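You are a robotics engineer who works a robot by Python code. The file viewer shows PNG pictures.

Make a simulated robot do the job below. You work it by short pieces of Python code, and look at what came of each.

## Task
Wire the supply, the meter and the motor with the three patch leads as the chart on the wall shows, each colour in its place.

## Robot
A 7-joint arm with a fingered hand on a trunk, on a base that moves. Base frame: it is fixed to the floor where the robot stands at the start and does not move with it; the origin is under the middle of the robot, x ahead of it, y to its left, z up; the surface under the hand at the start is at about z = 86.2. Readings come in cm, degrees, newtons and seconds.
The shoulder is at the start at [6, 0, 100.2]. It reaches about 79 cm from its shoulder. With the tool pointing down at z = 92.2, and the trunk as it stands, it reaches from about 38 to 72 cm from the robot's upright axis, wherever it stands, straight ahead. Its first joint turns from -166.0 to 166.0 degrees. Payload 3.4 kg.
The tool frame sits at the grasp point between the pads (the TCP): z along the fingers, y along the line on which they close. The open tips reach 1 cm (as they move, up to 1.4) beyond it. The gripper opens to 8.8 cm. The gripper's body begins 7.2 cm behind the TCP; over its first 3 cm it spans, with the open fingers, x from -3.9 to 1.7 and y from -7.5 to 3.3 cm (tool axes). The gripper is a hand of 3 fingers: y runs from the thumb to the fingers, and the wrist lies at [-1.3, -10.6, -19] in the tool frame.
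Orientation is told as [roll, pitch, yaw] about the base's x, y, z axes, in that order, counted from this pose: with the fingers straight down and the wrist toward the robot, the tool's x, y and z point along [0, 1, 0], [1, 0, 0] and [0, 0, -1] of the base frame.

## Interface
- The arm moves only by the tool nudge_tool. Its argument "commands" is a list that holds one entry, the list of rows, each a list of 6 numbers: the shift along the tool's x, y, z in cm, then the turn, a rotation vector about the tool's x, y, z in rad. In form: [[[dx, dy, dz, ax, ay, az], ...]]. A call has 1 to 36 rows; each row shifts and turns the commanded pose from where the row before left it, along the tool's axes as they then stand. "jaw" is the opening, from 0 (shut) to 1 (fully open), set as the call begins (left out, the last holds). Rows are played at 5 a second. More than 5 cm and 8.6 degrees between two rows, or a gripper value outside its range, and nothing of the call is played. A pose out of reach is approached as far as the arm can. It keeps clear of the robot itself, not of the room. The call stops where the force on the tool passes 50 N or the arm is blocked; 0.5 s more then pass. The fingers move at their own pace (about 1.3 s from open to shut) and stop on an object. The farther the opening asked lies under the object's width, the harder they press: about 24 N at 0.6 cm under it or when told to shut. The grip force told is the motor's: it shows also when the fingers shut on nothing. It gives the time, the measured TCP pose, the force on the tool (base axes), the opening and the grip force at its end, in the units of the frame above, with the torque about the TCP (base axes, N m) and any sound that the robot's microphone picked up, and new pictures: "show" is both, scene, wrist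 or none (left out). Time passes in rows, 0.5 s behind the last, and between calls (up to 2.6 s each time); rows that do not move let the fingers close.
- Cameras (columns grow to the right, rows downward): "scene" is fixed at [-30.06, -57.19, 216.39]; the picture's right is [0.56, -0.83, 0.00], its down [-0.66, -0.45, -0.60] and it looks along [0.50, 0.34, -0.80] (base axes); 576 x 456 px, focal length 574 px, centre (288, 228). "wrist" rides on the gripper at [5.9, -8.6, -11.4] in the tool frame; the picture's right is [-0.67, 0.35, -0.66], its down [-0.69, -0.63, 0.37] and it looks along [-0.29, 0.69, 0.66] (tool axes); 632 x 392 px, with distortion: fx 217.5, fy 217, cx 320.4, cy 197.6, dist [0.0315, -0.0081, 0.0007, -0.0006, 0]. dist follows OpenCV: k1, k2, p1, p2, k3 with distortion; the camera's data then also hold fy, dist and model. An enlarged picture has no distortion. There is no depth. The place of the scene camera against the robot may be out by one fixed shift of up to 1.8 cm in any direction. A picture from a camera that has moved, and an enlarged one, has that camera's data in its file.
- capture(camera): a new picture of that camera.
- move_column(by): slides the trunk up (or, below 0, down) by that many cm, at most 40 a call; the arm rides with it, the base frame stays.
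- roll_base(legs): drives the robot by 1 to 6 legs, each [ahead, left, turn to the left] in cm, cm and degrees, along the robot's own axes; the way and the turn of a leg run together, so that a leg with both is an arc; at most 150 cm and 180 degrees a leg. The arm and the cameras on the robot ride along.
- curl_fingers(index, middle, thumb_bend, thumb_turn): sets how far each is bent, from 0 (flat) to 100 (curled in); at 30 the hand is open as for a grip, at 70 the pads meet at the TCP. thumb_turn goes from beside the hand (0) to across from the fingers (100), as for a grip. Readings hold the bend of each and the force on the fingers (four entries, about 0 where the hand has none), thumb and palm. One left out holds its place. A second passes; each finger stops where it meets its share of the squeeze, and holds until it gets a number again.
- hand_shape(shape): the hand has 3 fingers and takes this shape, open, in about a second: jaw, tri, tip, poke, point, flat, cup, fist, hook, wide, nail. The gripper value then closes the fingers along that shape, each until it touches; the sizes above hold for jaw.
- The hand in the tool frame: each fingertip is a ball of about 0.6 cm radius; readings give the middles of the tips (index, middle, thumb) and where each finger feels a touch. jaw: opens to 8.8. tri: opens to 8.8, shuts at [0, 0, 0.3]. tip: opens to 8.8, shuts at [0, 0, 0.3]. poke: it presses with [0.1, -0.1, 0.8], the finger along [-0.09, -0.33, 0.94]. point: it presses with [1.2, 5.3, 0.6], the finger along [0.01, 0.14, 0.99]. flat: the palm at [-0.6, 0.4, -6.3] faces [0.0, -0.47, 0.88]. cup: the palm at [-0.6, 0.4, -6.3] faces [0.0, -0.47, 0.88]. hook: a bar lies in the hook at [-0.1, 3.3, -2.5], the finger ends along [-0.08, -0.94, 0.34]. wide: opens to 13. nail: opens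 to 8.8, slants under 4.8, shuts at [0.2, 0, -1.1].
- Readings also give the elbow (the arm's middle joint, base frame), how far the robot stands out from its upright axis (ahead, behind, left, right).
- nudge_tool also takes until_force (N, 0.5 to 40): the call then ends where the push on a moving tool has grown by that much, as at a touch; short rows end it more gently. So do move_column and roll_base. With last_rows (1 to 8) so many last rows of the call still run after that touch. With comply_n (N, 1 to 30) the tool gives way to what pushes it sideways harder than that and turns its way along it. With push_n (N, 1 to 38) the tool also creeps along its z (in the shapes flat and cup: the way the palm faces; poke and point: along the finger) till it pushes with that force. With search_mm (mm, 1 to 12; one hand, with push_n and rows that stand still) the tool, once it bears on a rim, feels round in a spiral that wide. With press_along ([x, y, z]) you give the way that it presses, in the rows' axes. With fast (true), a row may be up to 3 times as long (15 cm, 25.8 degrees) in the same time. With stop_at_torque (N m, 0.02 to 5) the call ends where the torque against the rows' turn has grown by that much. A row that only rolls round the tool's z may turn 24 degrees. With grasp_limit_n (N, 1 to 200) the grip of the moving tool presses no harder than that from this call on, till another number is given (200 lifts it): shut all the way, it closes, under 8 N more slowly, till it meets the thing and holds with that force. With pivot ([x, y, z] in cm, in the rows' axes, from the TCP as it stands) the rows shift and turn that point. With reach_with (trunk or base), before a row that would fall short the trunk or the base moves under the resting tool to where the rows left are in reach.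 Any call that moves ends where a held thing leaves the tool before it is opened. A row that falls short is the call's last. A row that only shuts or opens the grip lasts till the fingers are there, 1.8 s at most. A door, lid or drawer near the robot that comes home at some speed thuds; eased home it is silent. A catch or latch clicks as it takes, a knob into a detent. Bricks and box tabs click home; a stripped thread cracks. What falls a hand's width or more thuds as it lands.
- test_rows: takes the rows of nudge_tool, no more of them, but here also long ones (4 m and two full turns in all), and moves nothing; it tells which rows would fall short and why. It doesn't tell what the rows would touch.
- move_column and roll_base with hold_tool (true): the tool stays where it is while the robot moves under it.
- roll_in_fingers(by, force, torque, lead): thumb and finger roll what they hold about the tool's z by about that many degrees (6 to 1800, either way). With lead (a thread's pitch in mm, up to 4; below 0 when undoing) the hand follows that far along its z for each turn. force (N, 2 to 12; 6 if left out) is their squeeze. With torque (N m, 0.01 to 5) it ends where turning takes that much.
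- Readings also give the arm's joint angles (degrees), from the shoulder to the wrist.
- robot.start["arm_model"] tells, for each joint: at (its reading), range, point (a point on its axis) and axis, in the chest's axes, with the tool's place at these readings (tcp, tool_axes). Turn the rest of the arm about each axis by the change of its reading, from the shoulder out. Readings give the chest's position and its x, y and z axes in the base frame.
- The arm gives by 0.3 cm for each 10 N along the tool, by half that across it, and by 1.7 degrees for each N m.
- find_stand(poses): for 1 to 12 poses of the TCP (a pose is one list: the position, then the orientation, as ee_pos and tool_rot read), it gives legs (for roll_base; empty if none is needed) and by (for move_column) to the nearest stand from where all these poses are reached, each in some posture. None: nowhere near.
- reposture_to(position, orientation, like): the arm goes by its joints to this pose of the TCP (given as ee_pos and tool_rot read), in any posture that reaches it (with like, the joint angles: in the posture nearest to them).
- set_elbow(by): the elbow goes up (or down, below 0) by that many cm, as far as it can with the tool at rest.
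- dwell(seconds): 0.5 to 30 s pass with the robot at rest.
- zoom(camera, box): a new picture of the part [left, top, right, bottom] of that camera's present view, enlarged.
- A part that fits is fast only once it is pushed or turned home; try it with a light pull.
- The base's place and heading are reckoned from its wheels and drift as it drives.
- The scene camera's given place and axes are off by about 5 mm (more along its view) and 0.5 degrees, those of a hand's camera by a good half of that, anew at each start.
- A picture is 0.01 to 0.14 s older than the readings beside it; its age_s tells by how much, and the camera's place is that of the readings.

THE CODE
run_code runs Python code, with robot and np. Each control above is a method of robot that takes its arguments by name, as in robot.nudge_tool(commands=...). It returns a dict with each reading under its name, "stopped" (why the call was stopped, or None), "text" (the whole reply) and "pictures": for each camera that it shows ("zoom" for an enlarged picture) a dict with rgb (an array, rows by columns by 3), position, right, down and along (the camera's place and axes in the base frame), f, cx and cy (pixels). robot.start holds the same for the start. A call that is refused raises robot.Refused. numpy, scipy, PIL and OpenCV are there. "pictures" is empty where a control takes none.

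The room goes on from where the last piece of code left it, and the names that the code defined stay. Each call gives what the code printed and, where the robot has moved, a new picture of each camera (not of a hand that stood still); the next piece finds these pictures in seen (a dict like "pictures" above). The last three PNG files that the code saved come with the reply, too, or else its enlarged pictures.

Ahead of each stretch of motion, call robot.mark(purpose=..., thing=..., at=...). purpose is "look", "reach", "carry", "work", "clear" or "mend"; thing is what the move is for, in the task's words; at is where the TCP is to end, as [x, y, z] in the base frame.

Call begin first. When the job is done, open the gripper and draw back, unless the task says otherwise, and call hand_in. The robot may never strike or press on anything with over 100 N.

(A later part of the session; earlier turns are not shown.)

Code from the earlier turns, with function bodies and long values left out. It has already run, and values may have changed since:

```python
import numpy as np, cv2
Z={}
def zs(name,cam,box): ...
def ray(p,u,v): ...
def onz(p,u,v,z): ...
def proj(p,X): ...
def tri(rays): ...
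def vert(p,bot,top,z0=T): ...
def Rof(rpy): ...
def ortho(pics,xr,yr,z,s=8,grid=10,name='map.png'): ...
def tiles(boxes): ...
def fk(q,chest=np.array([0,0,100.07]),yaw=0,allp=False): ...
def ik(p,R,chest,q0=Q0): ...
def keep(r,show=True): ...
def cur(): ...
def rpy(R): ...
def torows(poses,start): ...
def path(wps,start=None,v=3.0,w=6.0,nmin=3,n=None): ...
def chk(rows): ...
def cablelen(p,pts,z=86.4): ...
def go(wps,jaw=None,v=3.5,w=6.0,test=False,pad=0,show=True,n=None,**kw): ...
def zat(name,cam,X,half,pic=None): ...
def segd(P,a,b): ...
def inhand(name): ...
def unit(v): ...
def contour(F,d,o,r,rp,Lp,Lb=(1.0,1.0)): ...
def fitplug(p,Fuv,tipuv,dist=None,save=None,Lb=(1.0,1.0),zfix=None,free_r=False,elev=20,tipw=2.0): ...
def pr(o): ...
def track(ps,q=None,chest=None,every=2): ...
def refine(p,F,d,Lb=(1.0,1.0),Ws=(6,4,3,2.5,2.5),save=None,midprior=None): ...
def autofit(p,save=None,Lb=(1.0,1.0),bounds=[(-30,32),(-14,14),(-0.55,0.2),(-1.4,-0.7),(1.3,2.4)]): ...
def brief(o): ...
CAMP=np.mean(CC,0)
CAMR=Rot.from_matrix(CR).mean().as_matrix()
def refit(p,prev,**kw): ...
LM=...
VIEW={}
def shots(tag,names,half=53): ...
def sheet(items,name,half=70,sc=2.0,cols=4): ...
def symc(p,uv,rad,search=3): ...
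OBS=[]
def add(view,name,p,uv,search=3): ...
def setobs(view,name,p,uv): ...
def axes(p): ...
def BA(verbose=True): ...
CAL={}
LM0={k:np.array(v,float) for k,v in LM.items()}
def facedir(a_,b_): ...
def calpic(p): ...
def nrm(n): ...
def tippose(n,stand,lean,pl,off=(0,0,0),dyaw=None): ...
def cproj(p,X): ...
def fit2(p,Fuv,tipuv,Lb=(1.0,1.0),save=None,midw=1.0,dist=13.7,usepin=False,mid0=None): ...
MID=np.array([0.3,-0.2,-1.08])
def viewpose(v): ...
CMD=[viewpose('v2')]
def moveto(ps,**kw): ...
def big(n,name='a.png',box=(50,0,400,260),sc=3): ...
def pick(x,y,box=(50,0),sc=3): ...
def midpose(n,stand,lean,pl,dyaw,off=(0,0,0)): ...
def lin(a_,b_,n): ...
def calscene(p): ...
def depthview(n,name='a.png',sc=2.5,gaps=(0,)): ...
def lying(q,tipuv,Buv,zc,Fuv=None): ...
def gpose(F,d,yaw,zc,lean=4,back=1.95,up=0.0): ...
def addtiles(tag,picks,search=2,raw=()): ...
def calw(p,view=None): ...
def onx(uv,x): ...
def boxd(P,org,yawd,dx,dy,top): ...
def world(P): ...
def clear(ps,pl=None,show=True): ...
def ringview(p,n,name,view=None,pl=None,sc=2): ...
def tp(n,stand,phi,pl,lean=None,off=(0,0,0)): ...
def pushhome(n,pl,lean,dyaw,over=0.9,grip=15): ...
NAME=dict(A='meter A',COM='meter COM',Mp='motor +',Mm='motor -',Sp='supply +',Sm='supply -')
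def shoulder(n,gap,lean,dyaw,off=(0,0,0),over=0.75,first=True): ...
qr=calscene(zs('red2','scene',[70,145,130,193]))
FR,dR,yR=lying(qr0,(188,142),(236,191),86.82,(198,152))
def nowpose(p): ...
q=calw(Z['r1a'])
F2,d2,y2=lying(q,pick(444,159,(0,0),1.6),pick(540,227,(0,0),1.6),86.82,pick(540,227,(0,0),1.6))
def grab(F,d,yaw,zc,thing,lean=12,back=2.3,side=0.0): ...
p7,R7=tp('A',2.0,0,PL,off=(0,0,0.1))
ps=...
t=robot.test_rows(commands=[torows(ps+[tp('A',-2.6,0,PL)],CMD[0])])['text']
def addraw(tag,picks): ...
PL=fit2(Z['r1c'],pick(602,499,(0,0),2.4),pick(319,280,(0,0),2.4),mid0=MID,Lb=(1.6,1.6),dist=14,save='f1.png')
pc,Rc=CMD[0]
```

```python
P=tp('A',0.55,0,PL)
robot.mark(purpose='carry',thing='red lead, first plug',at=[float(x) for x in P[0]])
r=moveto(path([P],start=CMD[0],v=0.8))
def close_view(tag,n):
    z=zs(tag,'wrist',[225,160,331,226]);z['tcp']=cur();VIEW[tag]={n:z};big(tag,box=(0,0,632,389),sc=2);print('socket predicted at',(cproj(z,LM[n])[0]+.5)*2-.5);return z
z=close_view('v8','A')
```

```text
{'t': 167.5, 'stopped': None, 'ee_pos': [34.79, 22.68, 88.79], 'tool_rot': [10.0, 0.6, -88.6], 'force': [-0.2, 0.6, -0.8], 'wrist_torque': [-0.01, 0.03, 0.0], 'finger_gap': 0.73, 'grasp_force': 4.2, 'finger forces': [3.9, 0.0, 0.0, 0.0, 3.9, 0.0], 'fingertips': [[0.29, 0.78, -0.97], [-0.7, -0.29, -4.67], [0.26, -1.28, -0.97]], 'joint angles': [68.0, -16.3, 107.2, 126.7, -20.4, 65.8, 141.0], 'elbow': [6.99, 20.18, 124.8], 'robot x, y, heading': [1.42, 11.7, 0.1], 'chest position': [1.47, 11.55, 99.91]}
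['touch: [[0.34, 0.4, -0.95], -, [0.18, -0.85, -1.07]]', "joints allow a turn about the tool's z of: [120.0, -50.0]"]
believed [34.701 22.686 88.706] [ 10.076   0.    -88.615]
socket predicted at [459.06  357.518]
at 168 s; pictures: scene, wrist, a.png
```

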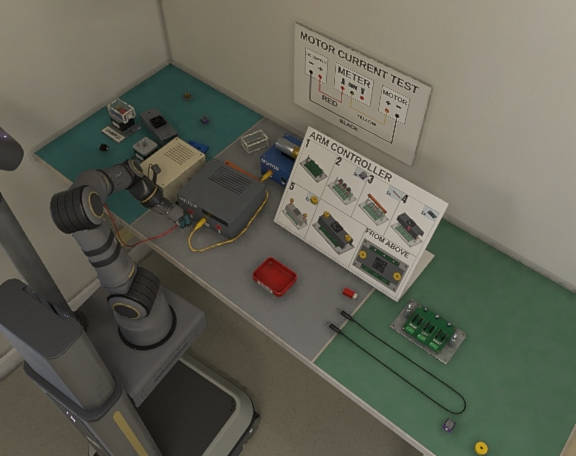

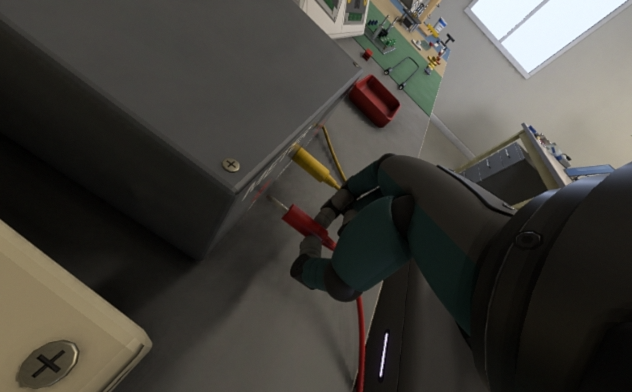

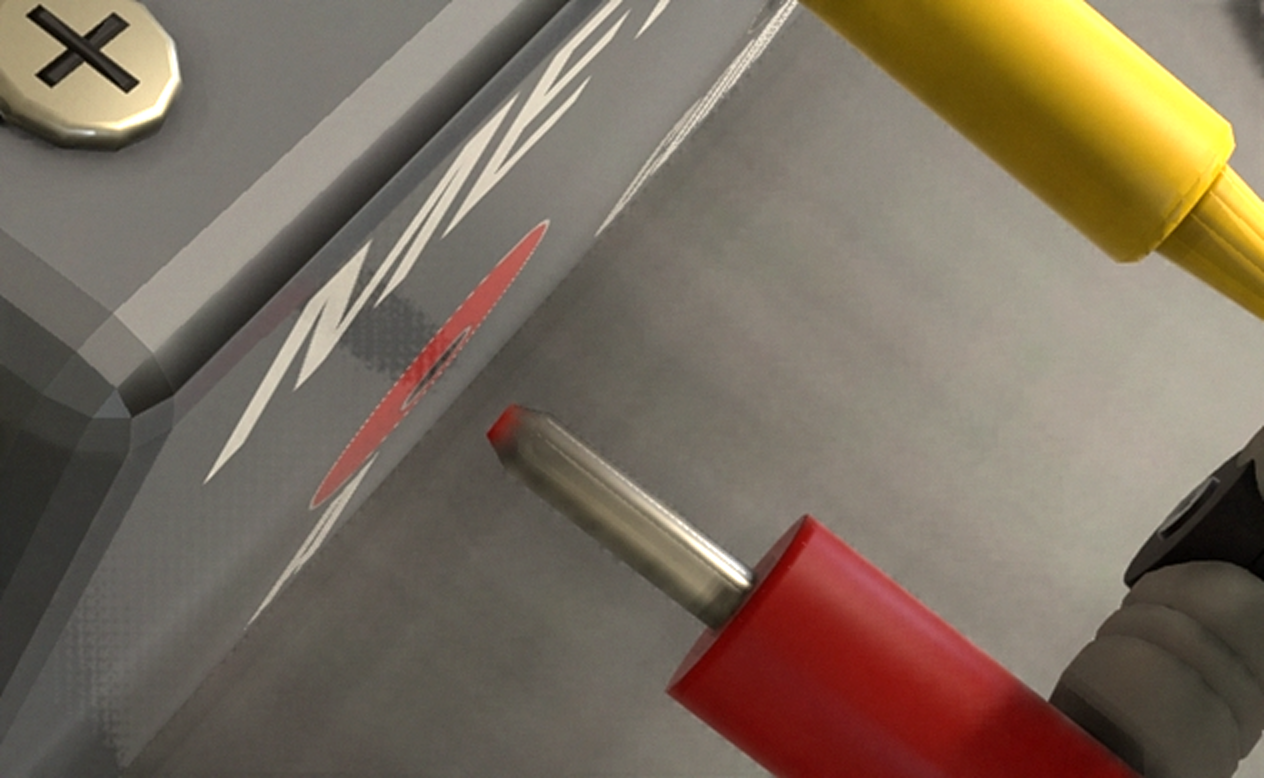

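```python
def enter(n,pl,depth=0.65):
    p0,R_=CMD[0];s0=-(p0+R_@pl['tipt']-LM[n])@nrm(n)
    k=int(np.ceil((s0+depth)/0.14));ps=[(p0+s*nrm(n),R_) for s in np.linspace(0,s0+depth,k+1)[1:]]
    robot.mark(purpose='work',thing='plug into '+NAME[n],at=[float(x) for x in p0+(s0+1.6)*nrm(n)])
    r=moveto(ps,until_force=3);pc,Rc=cur();e=pc+Rc@pl['tipt']-LM[n];print('tip rel socket',e);return r,e@nrm(n)
r,dep=enter('A',PL)
z=close_view('v9','A')
```

```text
{'t': 170.3, 'stopped': "stopped in row 9: the force on the tool changed by as much as was asked; the commanded pose now lies on the row's line, as far along as the tool got", 'ee_pos': [35.89, 22.69, 88.6], 'tool_rot': [10.1, 0.6, -88.6], 'force': [-1.8, 0.2, -0.7], 'wrist_torque': [0.01, -0.04, -0.03], 'finger_gap': 0.73, 'grasp_force': 8.1, 'finger forces': [6.5, 0.0, 0.0, 0.1, 6.3, 0.0], 'fingertips': [[0.29, 0.78, -0.97], [-0.75, -0.22, -4.9], [0.25, -1.21, -1.17]], 'joint angles': [71.8, -19.0, 108.8, 124.9, -18.5, 64.7, 138.1], 'elbow': [7.71, 21.18, 124.23], 'robot x, y, heading': [1.42, 11.7, 0.1], 'chest position': [1.45, 11.55, 99.91]}
['touch: [[0.23, 0.36, -1.11], -, [0.17, -0.78, -1.22]]', "joints allow a turn about the tool's z of: [120.0, -20.0]", "stopped in row 9: the force on the tool changed by as much as was asked; the commanded pose now lies on the row's line, as far along as the tool got"]
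believed [35.89 22.69 88.6 ] [ 10.1   0.6 -88.6]
tip rel socket [ 0.639 -0.009 -0.103]
socket predicted at [601.436 468.385]
at 170 s; pictures: scene, wrist, a.png
```

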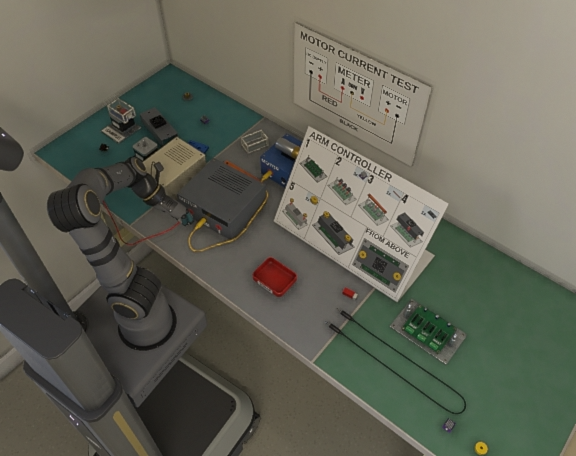

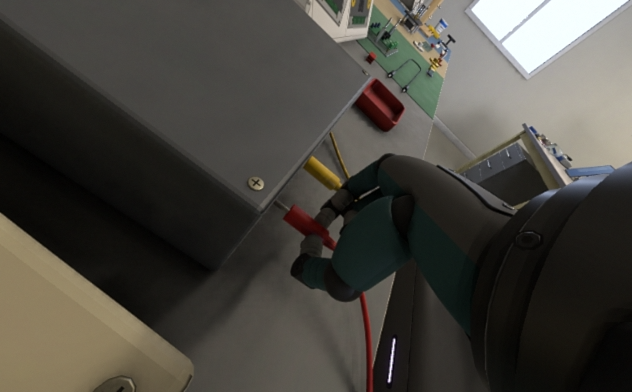

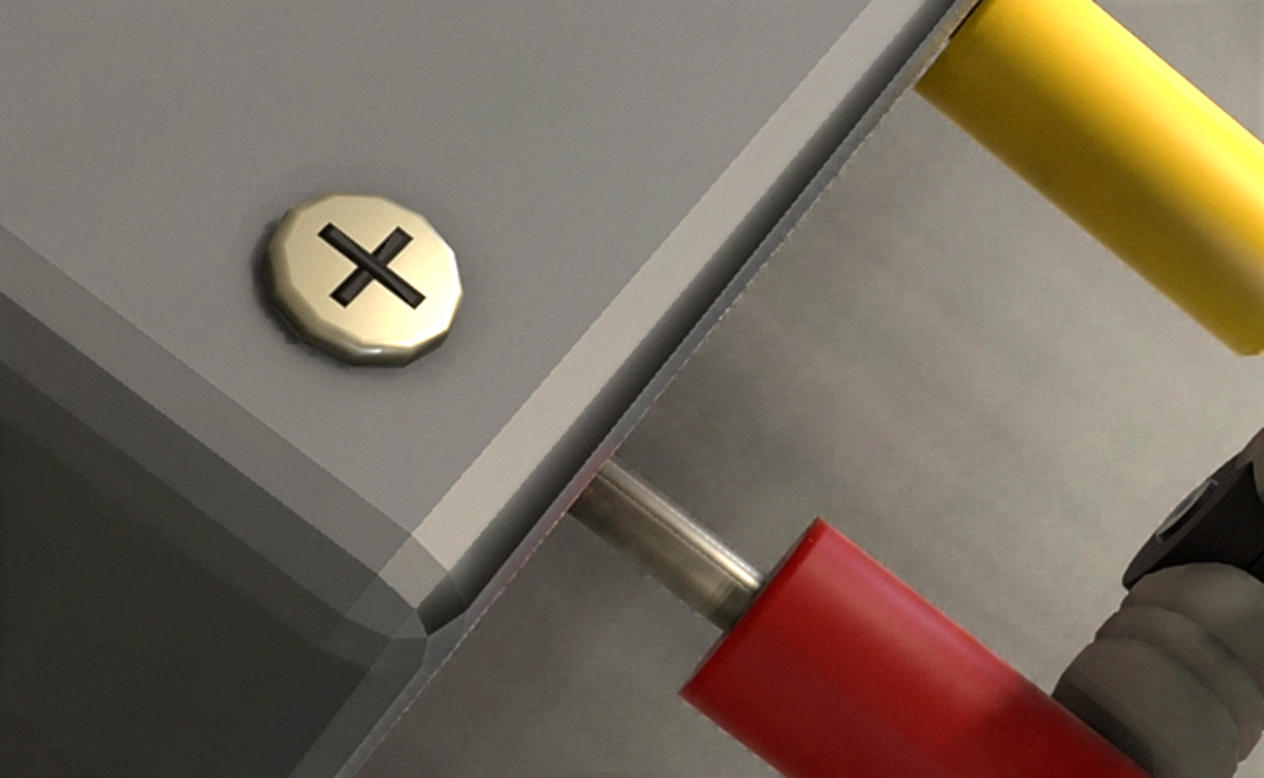

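```python
def push2(n,dist,grip=18,off=(0,0,0)):
    p0,R_=CMD[0];P=(p0+dist*nrm(n)+np.array(off),R_)
    robot.mark(purpose='work',thing='push the plug home in '+NAME[n],at=[float(x) for x in p0+1.05*nrm(n)])
    return moveto(lin(CMD[0],P,int(np.ceil(dist/0.2))),until_force=19,grasp_limit_n=grip)
r=push2('A',1.95,off=(0,0,0.05))
depthview('A');z=zs('v10','wrist',[255,180,361,246]);big('v10','b.png',box=(0,0,632,389),sc=1.3)
```

```text
{'t': 172.8, 'stopped': None, 'ee_pos': [37.41, 22.67, 88.58], 'tool_rot': [10.0, 0.3, -88.7], 'force': [-15.0, -3.4, -1.0], 'wrist_torque': [0.02, -0.17, -0.05], 'finger_gap': 0.67, 'grasp_force': 17.7, 'finger forces': [17.1, 0.1, 0.1, 0.0, 14.3, 0.0], 'fingertips': [[0.29, 0.82, -1.13], [-0.75, -0.22, -4.9], [0.0, -1.09, -1.19]], 'joint angles': [77.3, -22.9, 111.4, 121.9, -15.8, 63.6, 134.1], 'elbow': [7.98, 23.23, 123.58], 'robot x, y, heading': [1.41, 11.7, 0.1], 'chest position': [1.2, 11.51, 99.89]}
['touch: [[0.34, 0.5, -1.15], -, [0.04, -0.71, -1.24]]', "joints allow a turn about the tool's z of: [120.0, -60.0]", 'heard: snap']
believed [37.84  22.704 88.65 ] [ 10.1   0.6 -88.6]
px per cm along the axis [-67.576  68.476]
at 173 s; pictures: scene, wrist, a.png, b.png
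```

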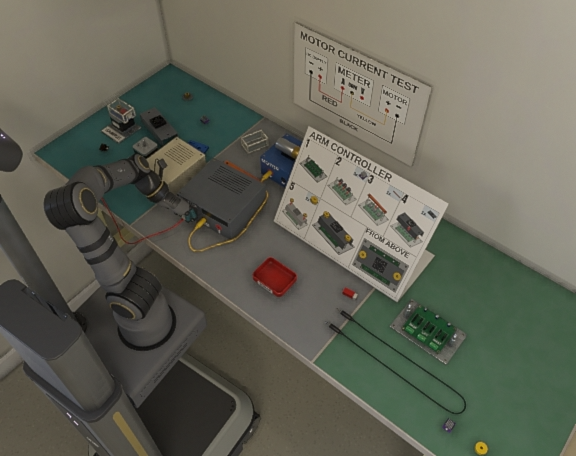

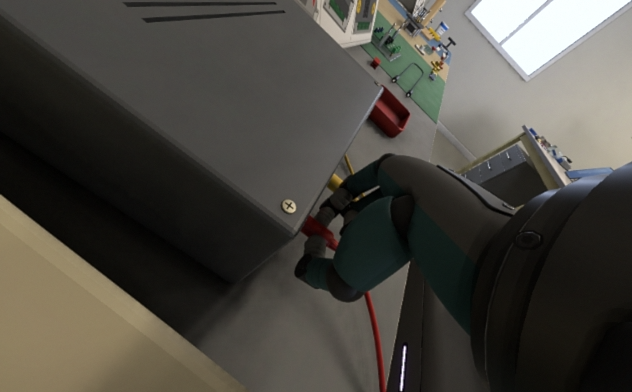

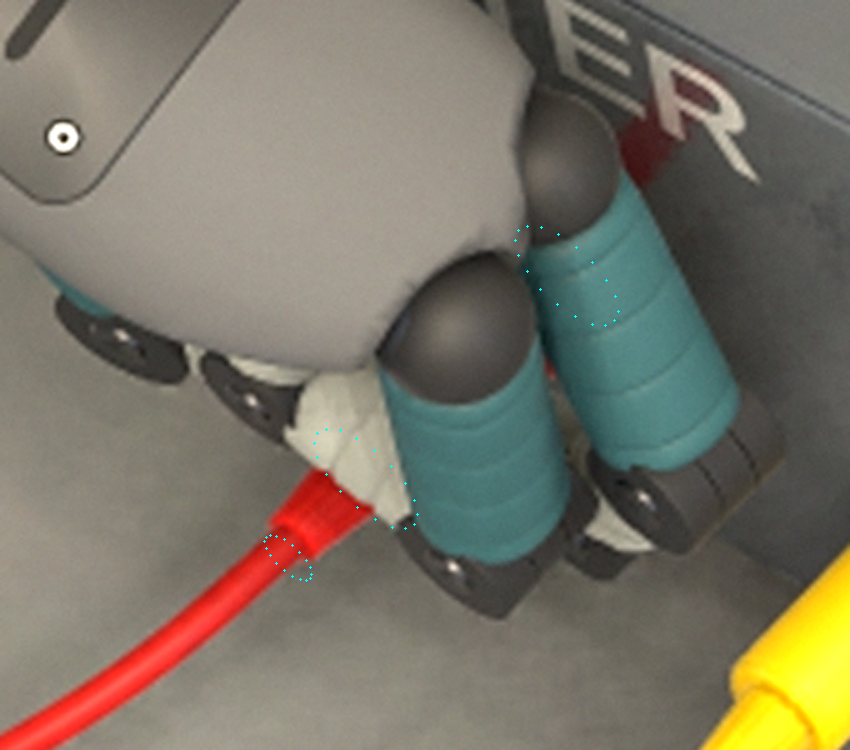

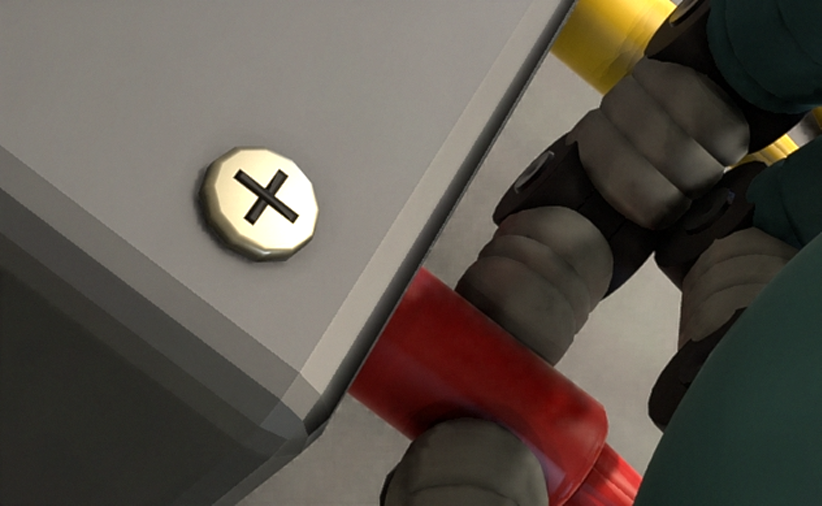

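```python
def pullcheck(n,dist):
    p0,R_=CMD[0];P=(p0-dist*nrm(n),R_)
    robot.mark(purpose='work',thing='light pull on the plug in '+NAME[n],at=[float(x) for x in P[0]])
    return moveto(lin(CMD[0],P,4),pad=2)
r=pullcheck('A',1.0)
zs('s','scene',[70,150,190,270]);big('s','a.png',box=(0,0,576,456),sc=1.8)
depthview('A','b.png')
```

```text
{'t': 174.0, 'stopped': None, 'ee_pos': [36.9, 22.67, 88.61], 'tool_rot': [10.0, 0.5, -88.4], 'force': [3.7, -1.0, -2.4], 'wrist_torque': [0.01, 0.06, 0.0], 'finger_gap': 0.61, 'grasp_force': 17.9, 'finger forces': [15.4, 0.0, 0.0, 0.1, 14.0, 0.0], 'fingertips': [[0.38, 0.83, -1.13], [-0.75, -0.22, -4.9], [0.32, -1.07, -1.17]], 'joint angles': [74.6, -21.5, 109.8, 123.2, -16.8, 63.8, 135.3], 'elbow': [7.78, 22.37, 123.63], 'robot x, y, heading': [1.44, 11.7, 0.1], 'chest position': [1.45, 11.53, 99.95]}
['mean force: [3.07, -1.74, -2.38]', 'touch: [[0.44, 0.49, -1.12], -, [0.3, -0.7, -1.2]]', "joints allow a turn about the tool's z of: [120.0, -50.0]"]
believed [36.84  22.697 88.65 ] [ 10.1   0.6 -88.6]
px per cm along the axis [-67.576  68.476]
at 174 s; pictures: scene, wrist, a.png, b.png
```

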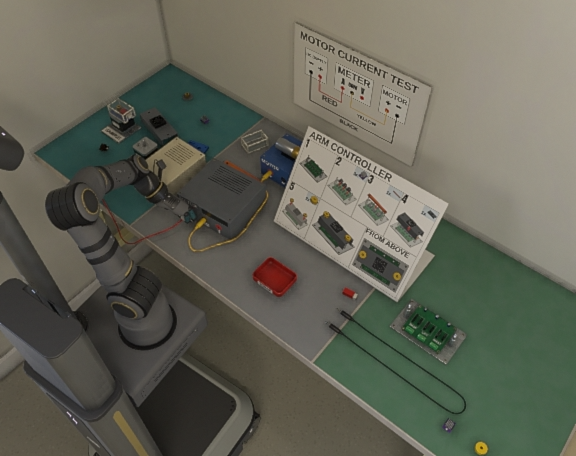

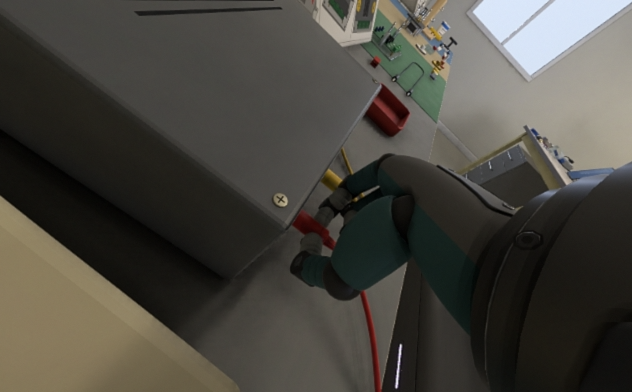

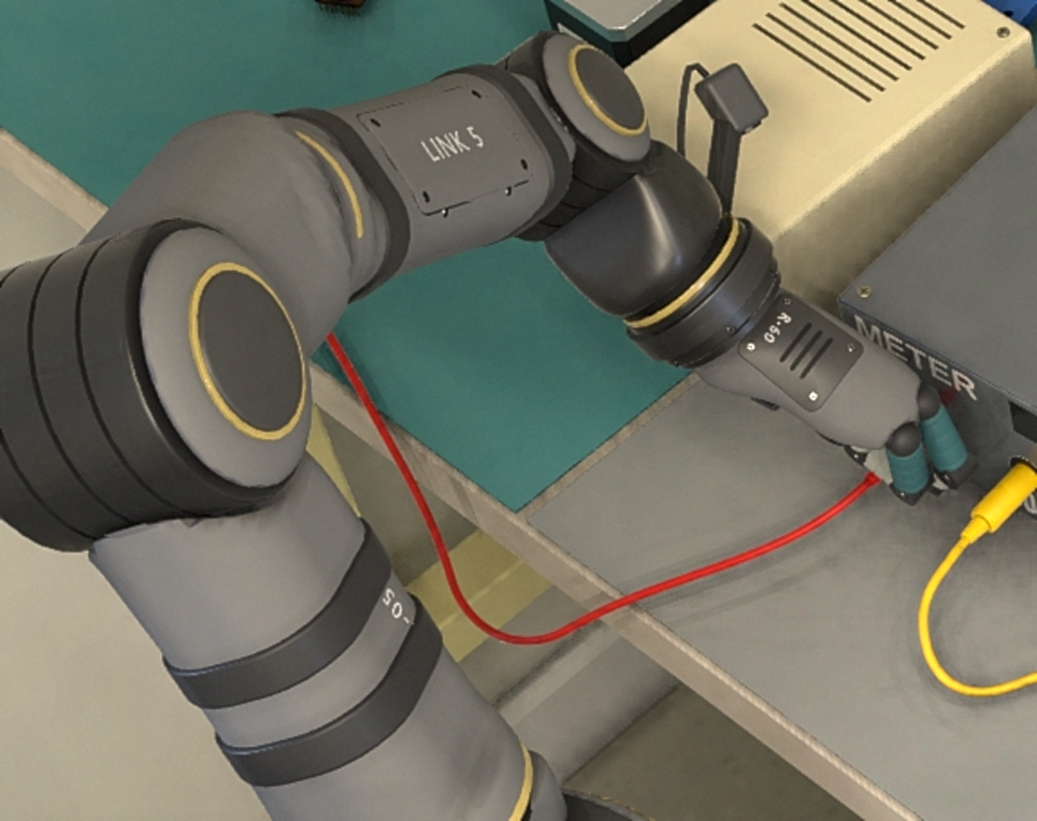

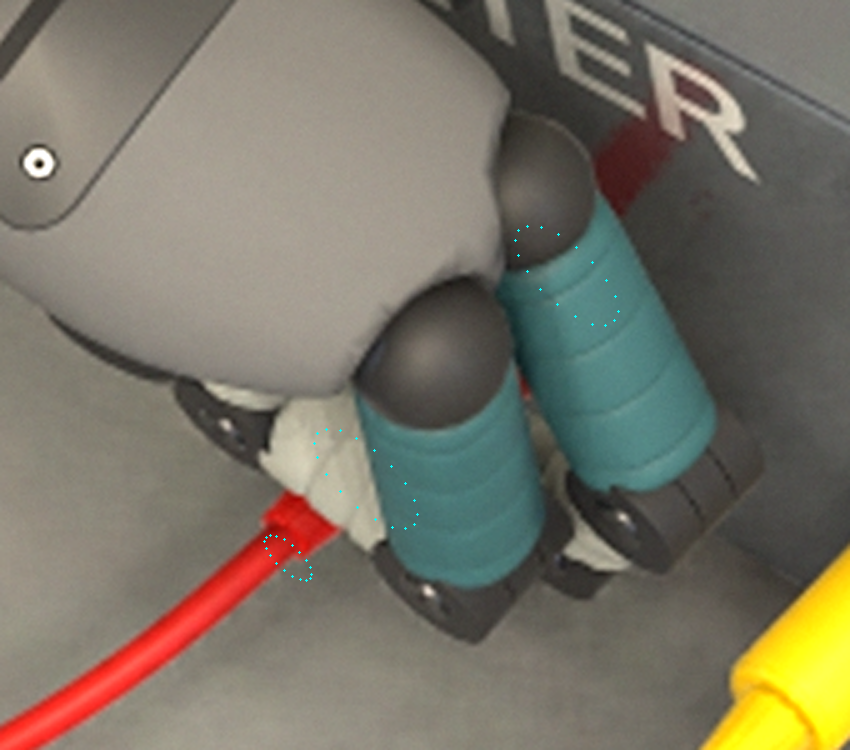

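```python
q=calscene(Z['s']);print(onz(q,330/1.8,338/1.8,86.4),onz(q,375/1.8,415/1.8,86.4))
pc,Rc=CMD[0]
robot.mark(purpose='clear',thing='red plug in meter A',at=[float(x) for x in pc])
r=keep(robot.nudge_tool(commands=[[[0]*6]],jaw=0.24),False);print(r['finger_gap'],r['force'])
tgt=[33.2,53,92]
ps=path([(pc+[-0.4,0,3.5],Rc),([34,30,95],[12,0,-78]),([33,45,95],[12,0,-42]),(tgt,[12,0,-25])],start=CMD[0],v=2.8)
clear(ps)
t=robot.test_rows(commands=[torows(ps,CMD[0])])['text'];print(len(ps),t)
if t.startswith('every'):
    robot.mark(purpose='reach',thing='red lead, second plug',at=tgt)
    r=moveto(ps)
    z=zs('r2a','wrist',[180,150,400,330]);z['tcp']=cur();big('r2a',box=(0,0,632,389),sc=1.6)
    zs('s','scene',[70,150,190,270]);big('s','b.png',box=(0,0,576,456),sc=1.5)
```

```text
[30.007 49.609 86.4  ] [28.003 44.933 86.4  ]
['mean force: [1.08, -0.36, -0.17]', "joints allow a turn about the tool's z of: [120.0, -30.0]"]
2.22 [-0.1, 0.7, 0.3]
[((1.34, 'meter', 0), 'iDIP'), ((1.35, 'meter', 0), 'iPIP'), ((1.6, 'meter', 0), 'iprox'), ((1.73, 'meter', 0), 'tIP'), ((2.14, 'meter', 0), 'iMCP'), ((2.17, 'meter', 0), 'tMCP'), ((2.2, 'meter', 0), 'tmid')]
16 every row is in reach
fingertips at the last pose, as now bent (base frame): [[34.7, 52.3, 93.0], [32.2, 51.8, 95.7], [31.6, 53.7, 93.0]]
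{'t': 179.7, 'stopped': None, 'ee_pos': [33.03, 52.99, 91.91], 'tool_rot': [11.8, -0.1, -24.9], 'force': [0.0, 0.0, -0.2], 'wrist_torque': [-0.05, 0.03, 0.0], 'finger_gap': 2.22, 'grasp_force': 0.1, 'finger forces': [0.0, 0.0, 0.0, 0.0, 0.1, 0.0], 'fingertips': [[0.24, 1.68, -1.12], [-0.72, -0.3, -4.04], [0.25, -1.66, -1.1]], 'joint angles': [71.6, -35.4, 130.7, 92.0, -14.1, 54.3, 103.6], 'elbow': [4.64, 28.17, 119.78], 'robot x, y, heading': [1.42, 11.7, 0.1], 'chest position': [1.35, 11.55, 100.07]}
["joints allow a turn about the tool's z of: [90.0, -60.0]"]
believed [33.2 53.  92. ] [ 12.   0. -25.]
at 180 s; pictures: scene, wrist, a.png, b.png
```

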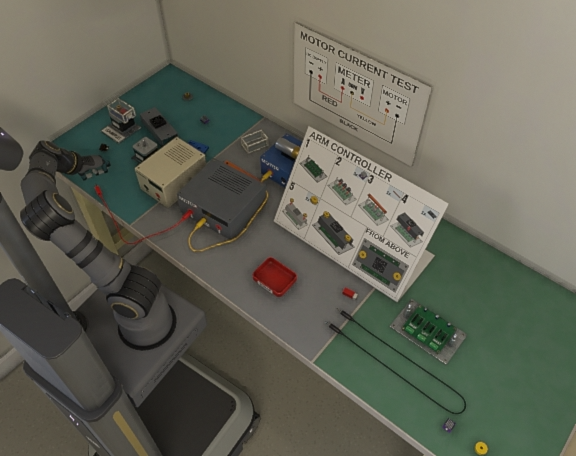

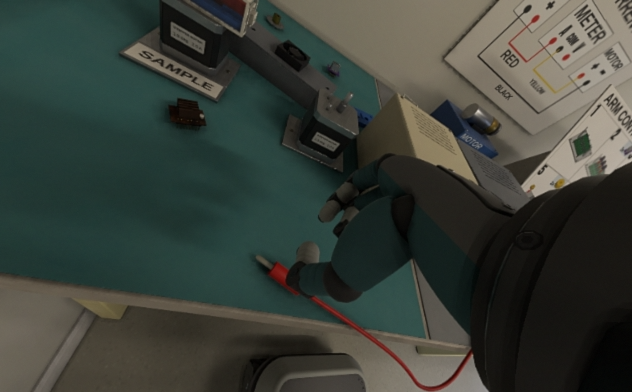

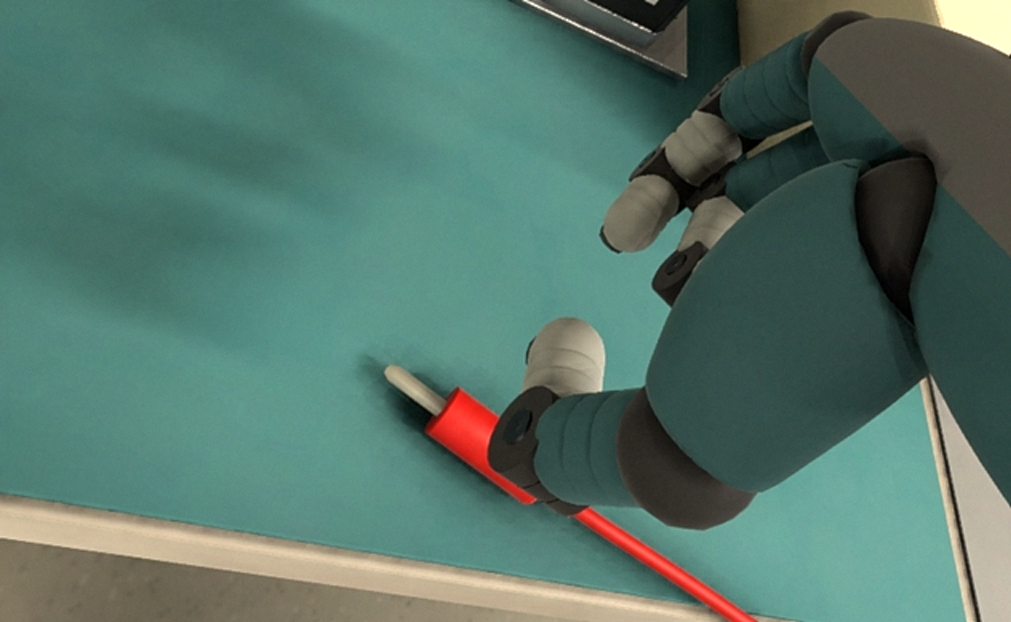

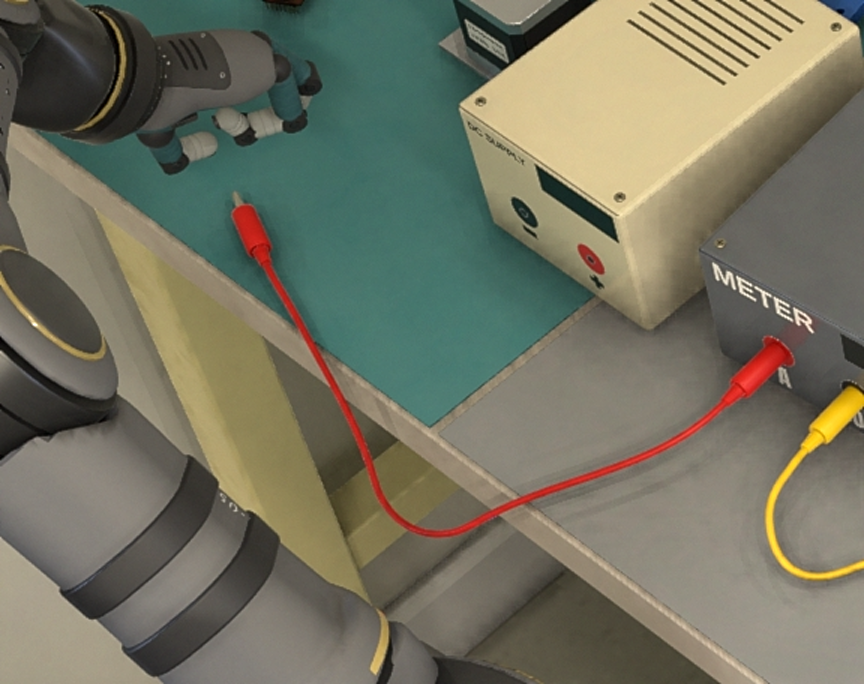

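```python
z=zs('r2b','wrist',[235,235,341,301]);z['tcp']=cur()
q=calw(Z['r2a']);CMD[0]=nowpose(Z['r2a']);print(CMD[0][0])
F2,d2,y2=lying(q,pick(388,370,(0,0),1.6),pick(443,411,(0,0),1.6),86.82,pick(443,411,(0,0),1.6))
F3,d3,y3=lying(q,pick(388,370,(0,0),1.6),pick(582,513,(0,0),1.6),86.82)
qs=calscene(Z['s']);lying(qs,pick(235,193,(0,0),1.5),pick(266,263,(0,0),1.5),86.82)
print('same place now?',proj(calw(z),np.array([F2+1.6*d2,F2])));big('r2b',box=(0,0,632,389),sc=1)
yaw=(y2+y3)/2;d=np.array([-np.sin(np.radians(yaw)),np.cos(np.radians(yaw)),0])
pg,Rg=gpose(F2,d,yaw,86.82,12,2.3);print(pg,robot.test_rows(commands=[torows([(pg,Rg)],CMD[0])])['text'])
```

```text
[33.019 53.009 91.838]
F [32.108 53.864 86.82 ] yaw -28.1 len 1.62
F [32.122 53.871 86.82 ] yaw -27.8 len 5.85
F [32.287 54.04  86.82 ] yaw -27.8 len 5.5
same place now? [[130.675 126.785]
 [222.929 195.551]]
[31.129 51.802 85.669] every row is in reach
fingertips at the last pose, as now bent (base frame): [[32.7, 51.0, 86.8], [30.3, 50.6, 89.5], [29.7, 52.6, 86.8]]
at 180 s; pictures: scene, wrist, a.png
```

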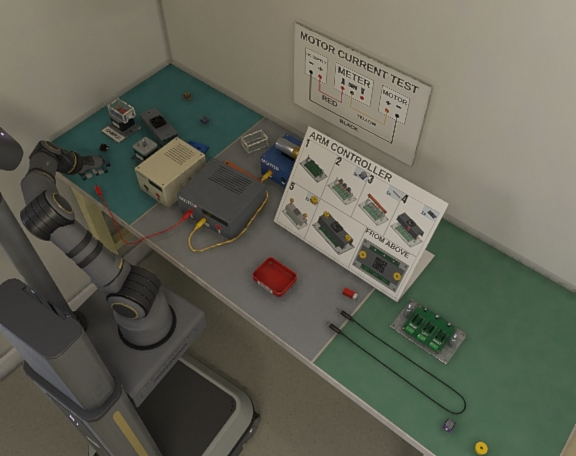

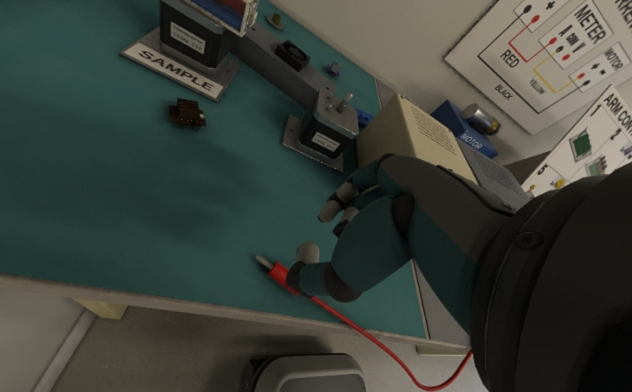

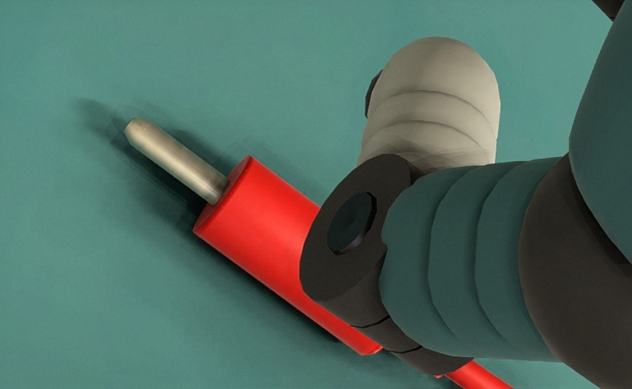

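```python
def grab(F,d,yaw,zc,thing,lean=12,back=2.3,side=0.0):
    pg,Rg=gpose(F,d,yaw,zc,lean,back);pg=pg+side*np.array([d[1],-d[0],0])
    robot.mark(purpose='reach',thing=thing,at=[float(x) for x in pg])
    w_=[(pg+[0,0,2.0],Rg)] if CMD[0][0][2]>pg[2]+2.8 else []
    ps=path(w_+[(pg+[0,0,0.5],Rg)],start=CMD[0],v=1.3)+[(pg+[0,0,z],Rg) for z in np.arange(0.36,-0.21,-0.14)]
    r=moveto(ps,until_force=2.0);print('target z',pg[2])
    if abs(r['ee_pos'][2]-pg[2])>0.4: print('unexpected height');return r
    r=keep(robot.nudge_tool(commands=[[[0]*6]*5],jaw=0,grasp_limit_n=5,push_n=2));CMD[0]=cur();return r
r=grab(F2,d,yaw,86.82,'red lead, second plug')
def inhand(name):
    z=zs(name,'wrist',[245,176,351,242]);z['tcp']=cur();return z
inhand('r2c');big('r2c',box=(0,0,632,389),sc=1.5)
```

```text
{'t': 183.8, 'stopped': "stopped in row 12: the force on the tool changed by as much as was asked; the commanded pose now lies on the row's line, as far along as the tool got", 'ee_pos': [31.1, 51.82, 85.75], 'tool_rot': [11.9, 0.2, -27.7], 'force': [-0.1, 0.4, -0.3], 'wrist_torque': [0.01, 0.0, 0.02], 'finger_gap': 2.21, 'grasp_force': 0.1, 'finger forces': [0.0, 0.1, 0.0, 0.1, 0.0, 0.0], 'fingertips': [[0.24, 1.68, -1.12], [-0.72, -0.3, -4.04], [0.18, -1.69, -1.23]], 'joint angles': [72.6, -37.4, 137.1, 98.8, -18.4, 49.0, 115.5], 'elbow': [4.75, 28.85, 119.42], 'robot x, y, heading': [1.42, 11.7, 0.1], 'chest position': [1.35, 11.55, 100.01]}
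["joints allow a turn about the tool's z of: [100.0, 0.0]", "stopped in row 12: the force on the tool changed by as much as was asked; the commanded pose now lies on the row's line, as far along as the tool got"]
believed [31.1  51.82 85.75] [ 11.9   0.2 -27.7]
target z 85.66895263919089
{'t': 186.4, 'stopped': None, 'ee_pos': [31.25, 51.88, 85.71], 'tool_rot': [11.9, 0.2, -27.7], 'force': [-0.4, 0.5, 2.0], 'wrist_torque': [0.03, -0.01, 0.0], 'finger_gap': 0.84, 'grasp_force': 5.0, 'finger forces': [4.8, 0.0, 0.0, 0.0, 4.6, 0.1], 'fingertips': [[0.31, 0.95, -1.06], [-0.7, -0.29, -4.81], [0.19, -1.17, -1.21]], 'joint angles': [72.6, -37.7, 137.0, 98.8, -18.3, 48.8, 115.4], 'elbow': [4.15, 29.32, 119.21], 'robot x, y, heading': [1.42, 11.7, 0.1], 'chest position': [1.34, 11.54, 100.01]}
['mean force: [-0.42, -0.11, 3.03]', 'touch: [[0.29, 0.52, -0.98], -, [0.19, -0.8, -1.1]]', "joints allow a turn about the tool's z of: [100.0, 0.0]"]
at 186 s; pictures: scene, wrist, a.png
```

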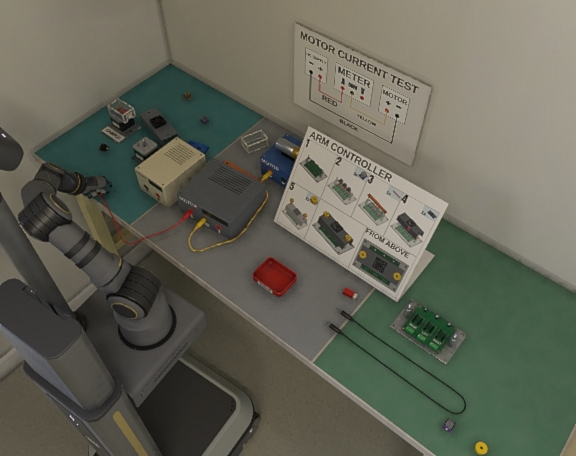

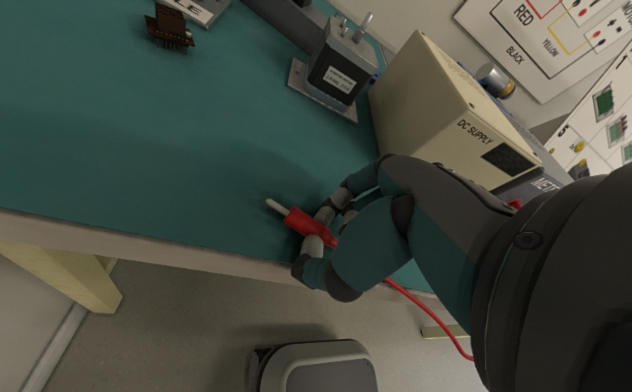

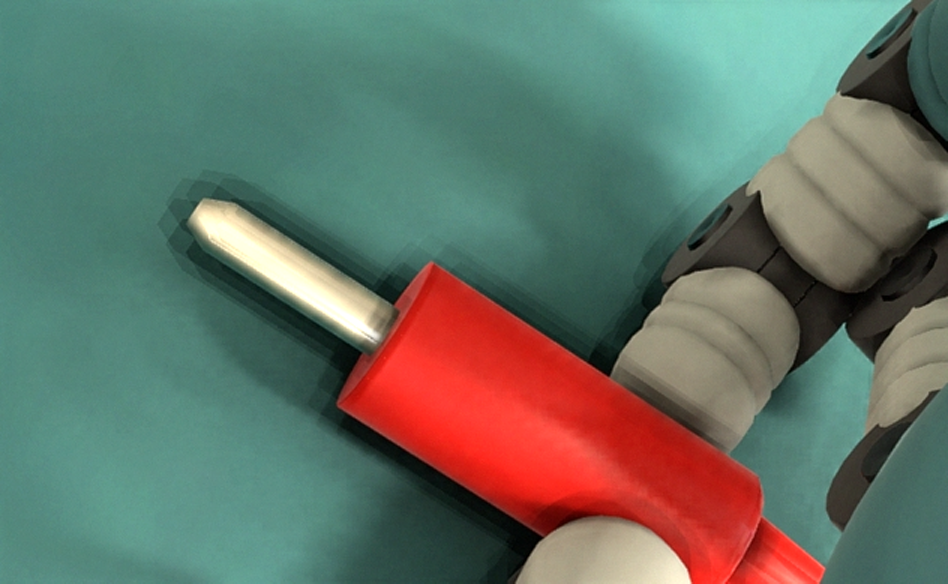

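```python
PL=fit2(Z['r2c'],pick(386,334,(0,0),1.5),pick(197,211,(0,0),1.5),mid0=MID,Lb=(1.6,1.6),dist=14);brief(PL)
for n,uv in dict(Sp=(229,293),Sm=(133,225)).items(): LM[n]=onz(calscene(Z['sup']),*[o[3] for o in OBS if o[0]=='scene' and o[1]==n][0],89.71);LM0[n]=LM[n].copy();print(n,LM[n])
pc,Rc=CMD[0]
p7,R7=tp('Sp',2.8,3,PL,off=(0,0,0.1));print(p7,rpy(R7))
ps=[(pc+[0,0,z],Rc) for z in (0.5,1.3,2.1)]
ps+=path([([32,48,90.5],[11,0,-45]),([32.2,41,90.5],[10,0,-78]),(p7,R7)],start=ps[-1],v=2.4,w=6)
clear(ps[3:],PL)
t=robot.test_rows(commands=[torows(ps+[tp('Sp',-2.6,0,PL)],CMD[0])])['text'];print(len(ps),t)
if t.startswith('every'):
    robot.mark(purpose='carry',thing='red lead, second plug',at=[float(x) for x in p7])
    r=moveto(ps,grasp_limit_n=9)
    inhand('r2d');big('r2d',box=(0,0,500,350),sc=2.4)
    v11=shots('v11',['Sp','Sm','sFL','V','sFR'])
    sheet([(n,p,cproj(p,LM[n])[0]) for n,p in v11.items()],'b.png')
```

```text
ang(yaw,up) [ -3.2 -12.1] mid [ 0.25 -0.21 -1.15] Ft [ 2.5  -0.33 -0.67] tipt [ 4.06 -0.42 -0.33] score 0.43
Sp [38.615 34.733 89.71 ]
Sm [39.076 39.704 89.71 ]
[31.906 34.948 88.635] [ 12.104   0.    -95.518]
[((2.33, 'table', 0), 'iDIP'), ((2.53, 'table', 0), 'tIP'), ((2.75, 'supply', 13), 'tip'), ((2.9, 'table', 0), 'relief'), ((3.05, 'table', 0), 'stub'), ((3.09, 'table', 0), 'mPIP'), ((3.89, 'table', 0), 'iPIP')]
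17 every row is in reach
fingertips at the last pose, as now bent (base frame): [[37.1, 33.7, 89.6], [35.6, 35.1, 93.0], [37.3, 35.8, 89.7]]
{'t': 190.4, 'stopped': None, 'ee_pos': [31.71, 34.92, 88.63], 'tool_rot': [12.1, -0.3, -95.8], 'force': [1.3, 0.5, -0.5], 'wrist_torque': [0.04, 0.01, 0.03], 'finger_gap': 0.69, 'grasp_force': 8.9, 'finger forces': [7.7, 0.1, 0.0, 0.0, 7.7, 0.0], 'fingertips': [[0.34, 0.81, -1.04], [-0.65, -0.29, -4.9], [0.19, -1.17, -1.21]], 'joint angles': [70.7, -39.3, 117.3, 104.3, 3.5, 80.6, 143.6], 'elbow': [4.3, 29.38, 119.25], 'robot x, y, heading': [1.42, 11.7, 0.1], 'chest position': [1.36, 11.54, 100.06]}
['touch: [[0.35, 0.44, -1.05], -, [0.24, -0.78, -1.26]]', "joints allow a turn about the tool's z of: [80.0, 0.0]"]
believed [31.906 34.948 88.635] [ 12.104   0.    -95.518]
at 190 s; pictures: scene, wrist, a.png, b.png
```

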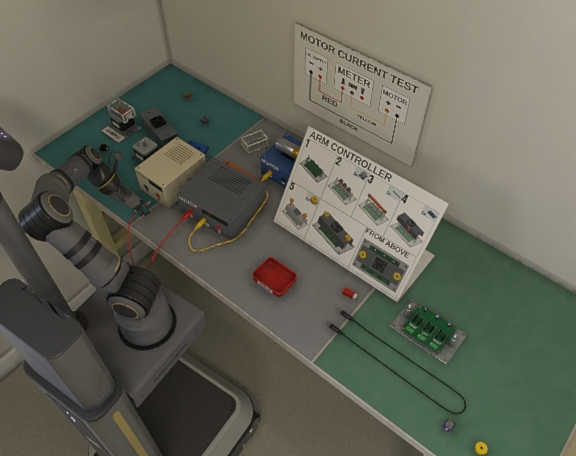

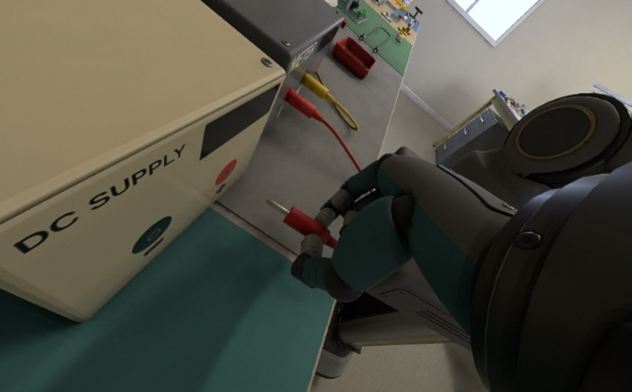

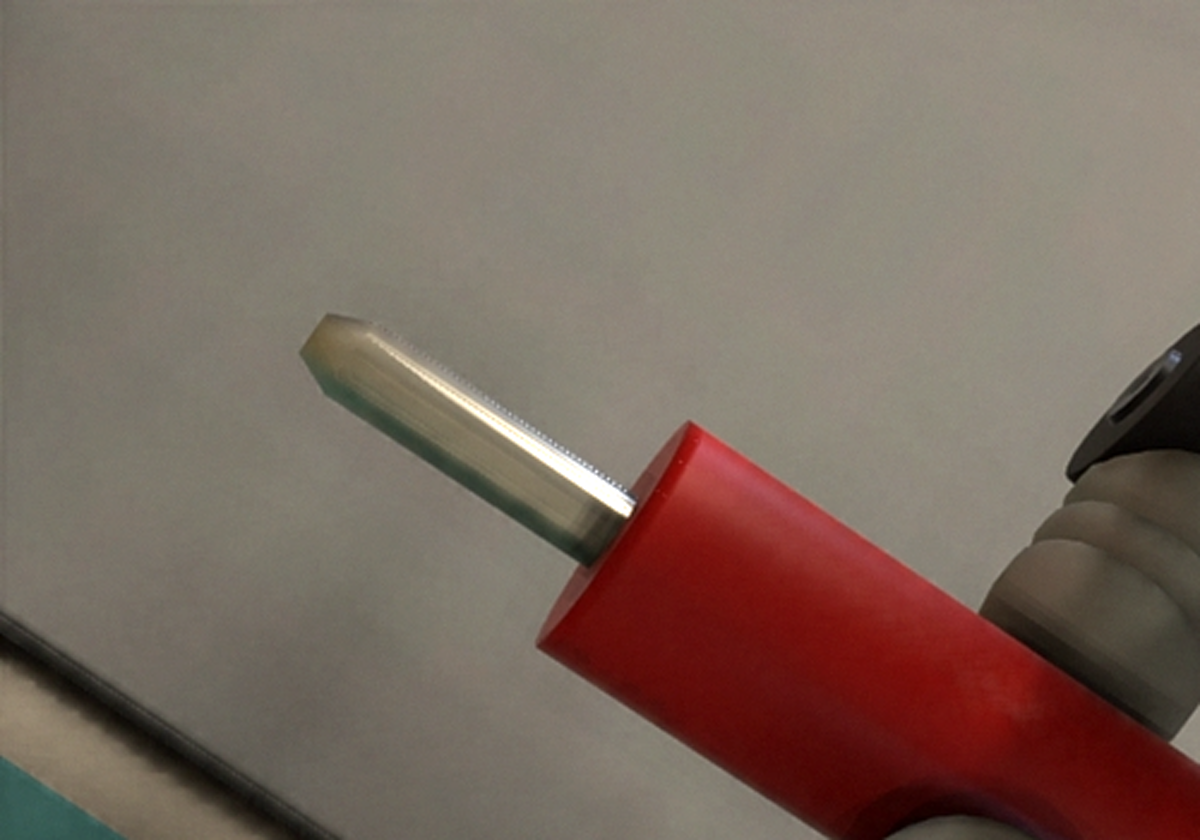

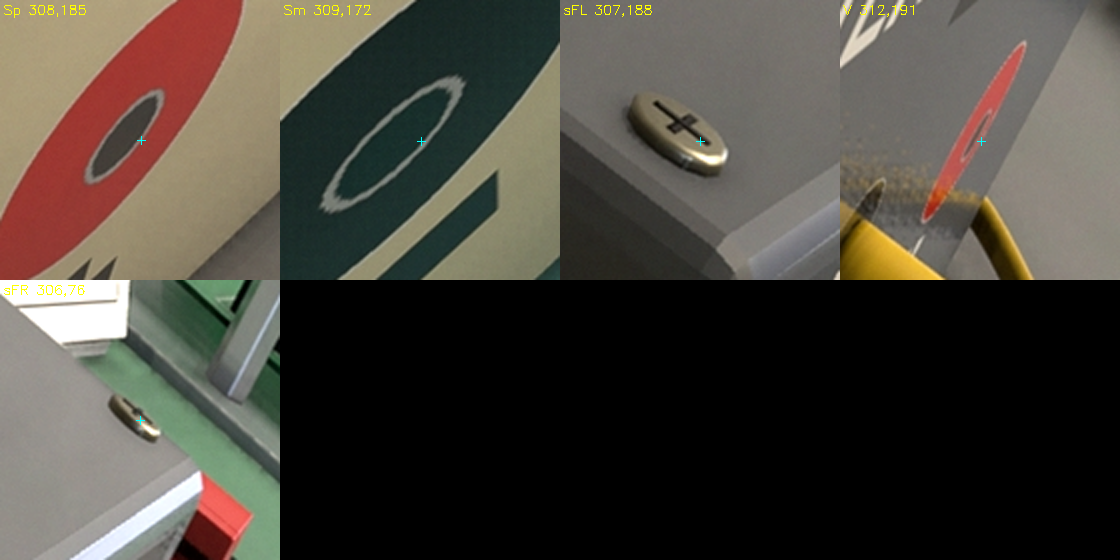

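```python
it=addraw('v11',dict(Sp=(125,137),Sm=(113,144),sFL=(121,124),V=(136,137),sFR=(137,131)));BA();print(CAL['noise']['v11'],facedir('Sm','Sp'))
PL=fit2(Z['r2d'],pick(614,534,(0,0),2.4),pick(315,333,(0,0),2.4),mid0=MID,Lb=(1.6,1.6),dist=14);brief(PL)
CMD[0]=viewpose('v11');pc,Rc=CMD[0];print(pc,rpy(Rc),'tip rel',pc+Rc@PL['tipt']-LM['Sp'],'dir',Rc@PL['dt'])
if np.abs(CAL['noise']['v11']).max()<0.45:
    P=tp('Sp',0.55,1,PL)
    robot.mark(purpose='carry',thing='red lead, second plug',at=[float(x) for x in P[0]])
    r=moveto(path([P],start=CMD[0],v=0.8))
    z=close_view('v12','Sp')
```

```text
wrist [-0.188 -0.138 -0.137  0.058  0.243 -0.002] +- [0.096 0.092 0.083 0.073 0.079 0.095]
scene [-0.183  0.295  1.082 -0.254 -0.055  0.054] stands [-0.119  0.232 -0.197  0.069 -0.477 -0.233]
A [39.309 22.946 89.702] [0.092 0.098 0.079]
COM [39.327 17.949 89.701] [0.094 0.1   0.079]
Mm [64.158  8.016 89.699] [0.106 0.099 0.083]
Mp [64.519 12.992 89.7  ] [0.104 0.095 0.083]
Sm [39.013 39.714 89.728] [0.092 0.101 0.092]
Sp [38.568 34.746 89.728] [0.091 0.101 0.091]
V [39.361 12.954 89.7  ] [0.097 0.102 0.079]
worst [(0.6, 'v11', 'V'), (0.9, 'w0', 'sBR'), (1.0, 'v2', 'V'), (1.3, 'v2', 'COM')]
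[ 0.004 -0.037 -0.062  0.005 -0.053  0.099] (np.float64(-5.119899746295819), np.float64(4.987642624040868))
ang(yaw,up) [ -2.  -12.5] mid [ 0.25 -0.19 -1.04] Ft [ 2.46 -0.27 -0.55] tipt [ 4.02 -0.32 -0.21] score 0.37
[31.815 34.932 88.538] [ 12.304  -0.32  -95.728] tip rel [-2.857  0.127 -0.132] dir [ 0.998 -0.066 -0.003]
{'t': 191.7, 'stopped': None, 'ee_pos': [34.28, 34.83, 88.67], 'tool_rot': [12.8, 0.0, -96.3], 'force': [0.8, -0.4, 0.4], 'wrist_torque': [-0.02, 0.0, 0.02], 'finger_gap': 0.69, 'grasp_force': 9.5, 'finger forces': [7.7, 0.1, 0.0, 0.1, 7.7, 0.0], 'fingertips': [[0.34, 0.81, -1.04], [-0.65, -0.29, -4.9], [0.19, -1.17, -1.21]], 'joint angles': [75.0, -41.6, 117.4, 101.1, 4.2, 80.3, 141.0], 'elbow': [5.85, 30.12, 118.46], 'robot x, y, heading': [1.42, 11.7, 0.1], 'chest position': [1.37, 11.54, 100.06]}
['touch: [[0.27, 0.54, -1.11], -, [0.15, -0.81, -1.22]]', "joints allow a turn about the tool's z of: [80.0, -10.0]"]
believed [34.129 34.898 88.657] [ 12.482   0.    -96.271]
socket predicted at [433.465 399.929]
at 192 s; pictures: scene, wrist, a.png
```

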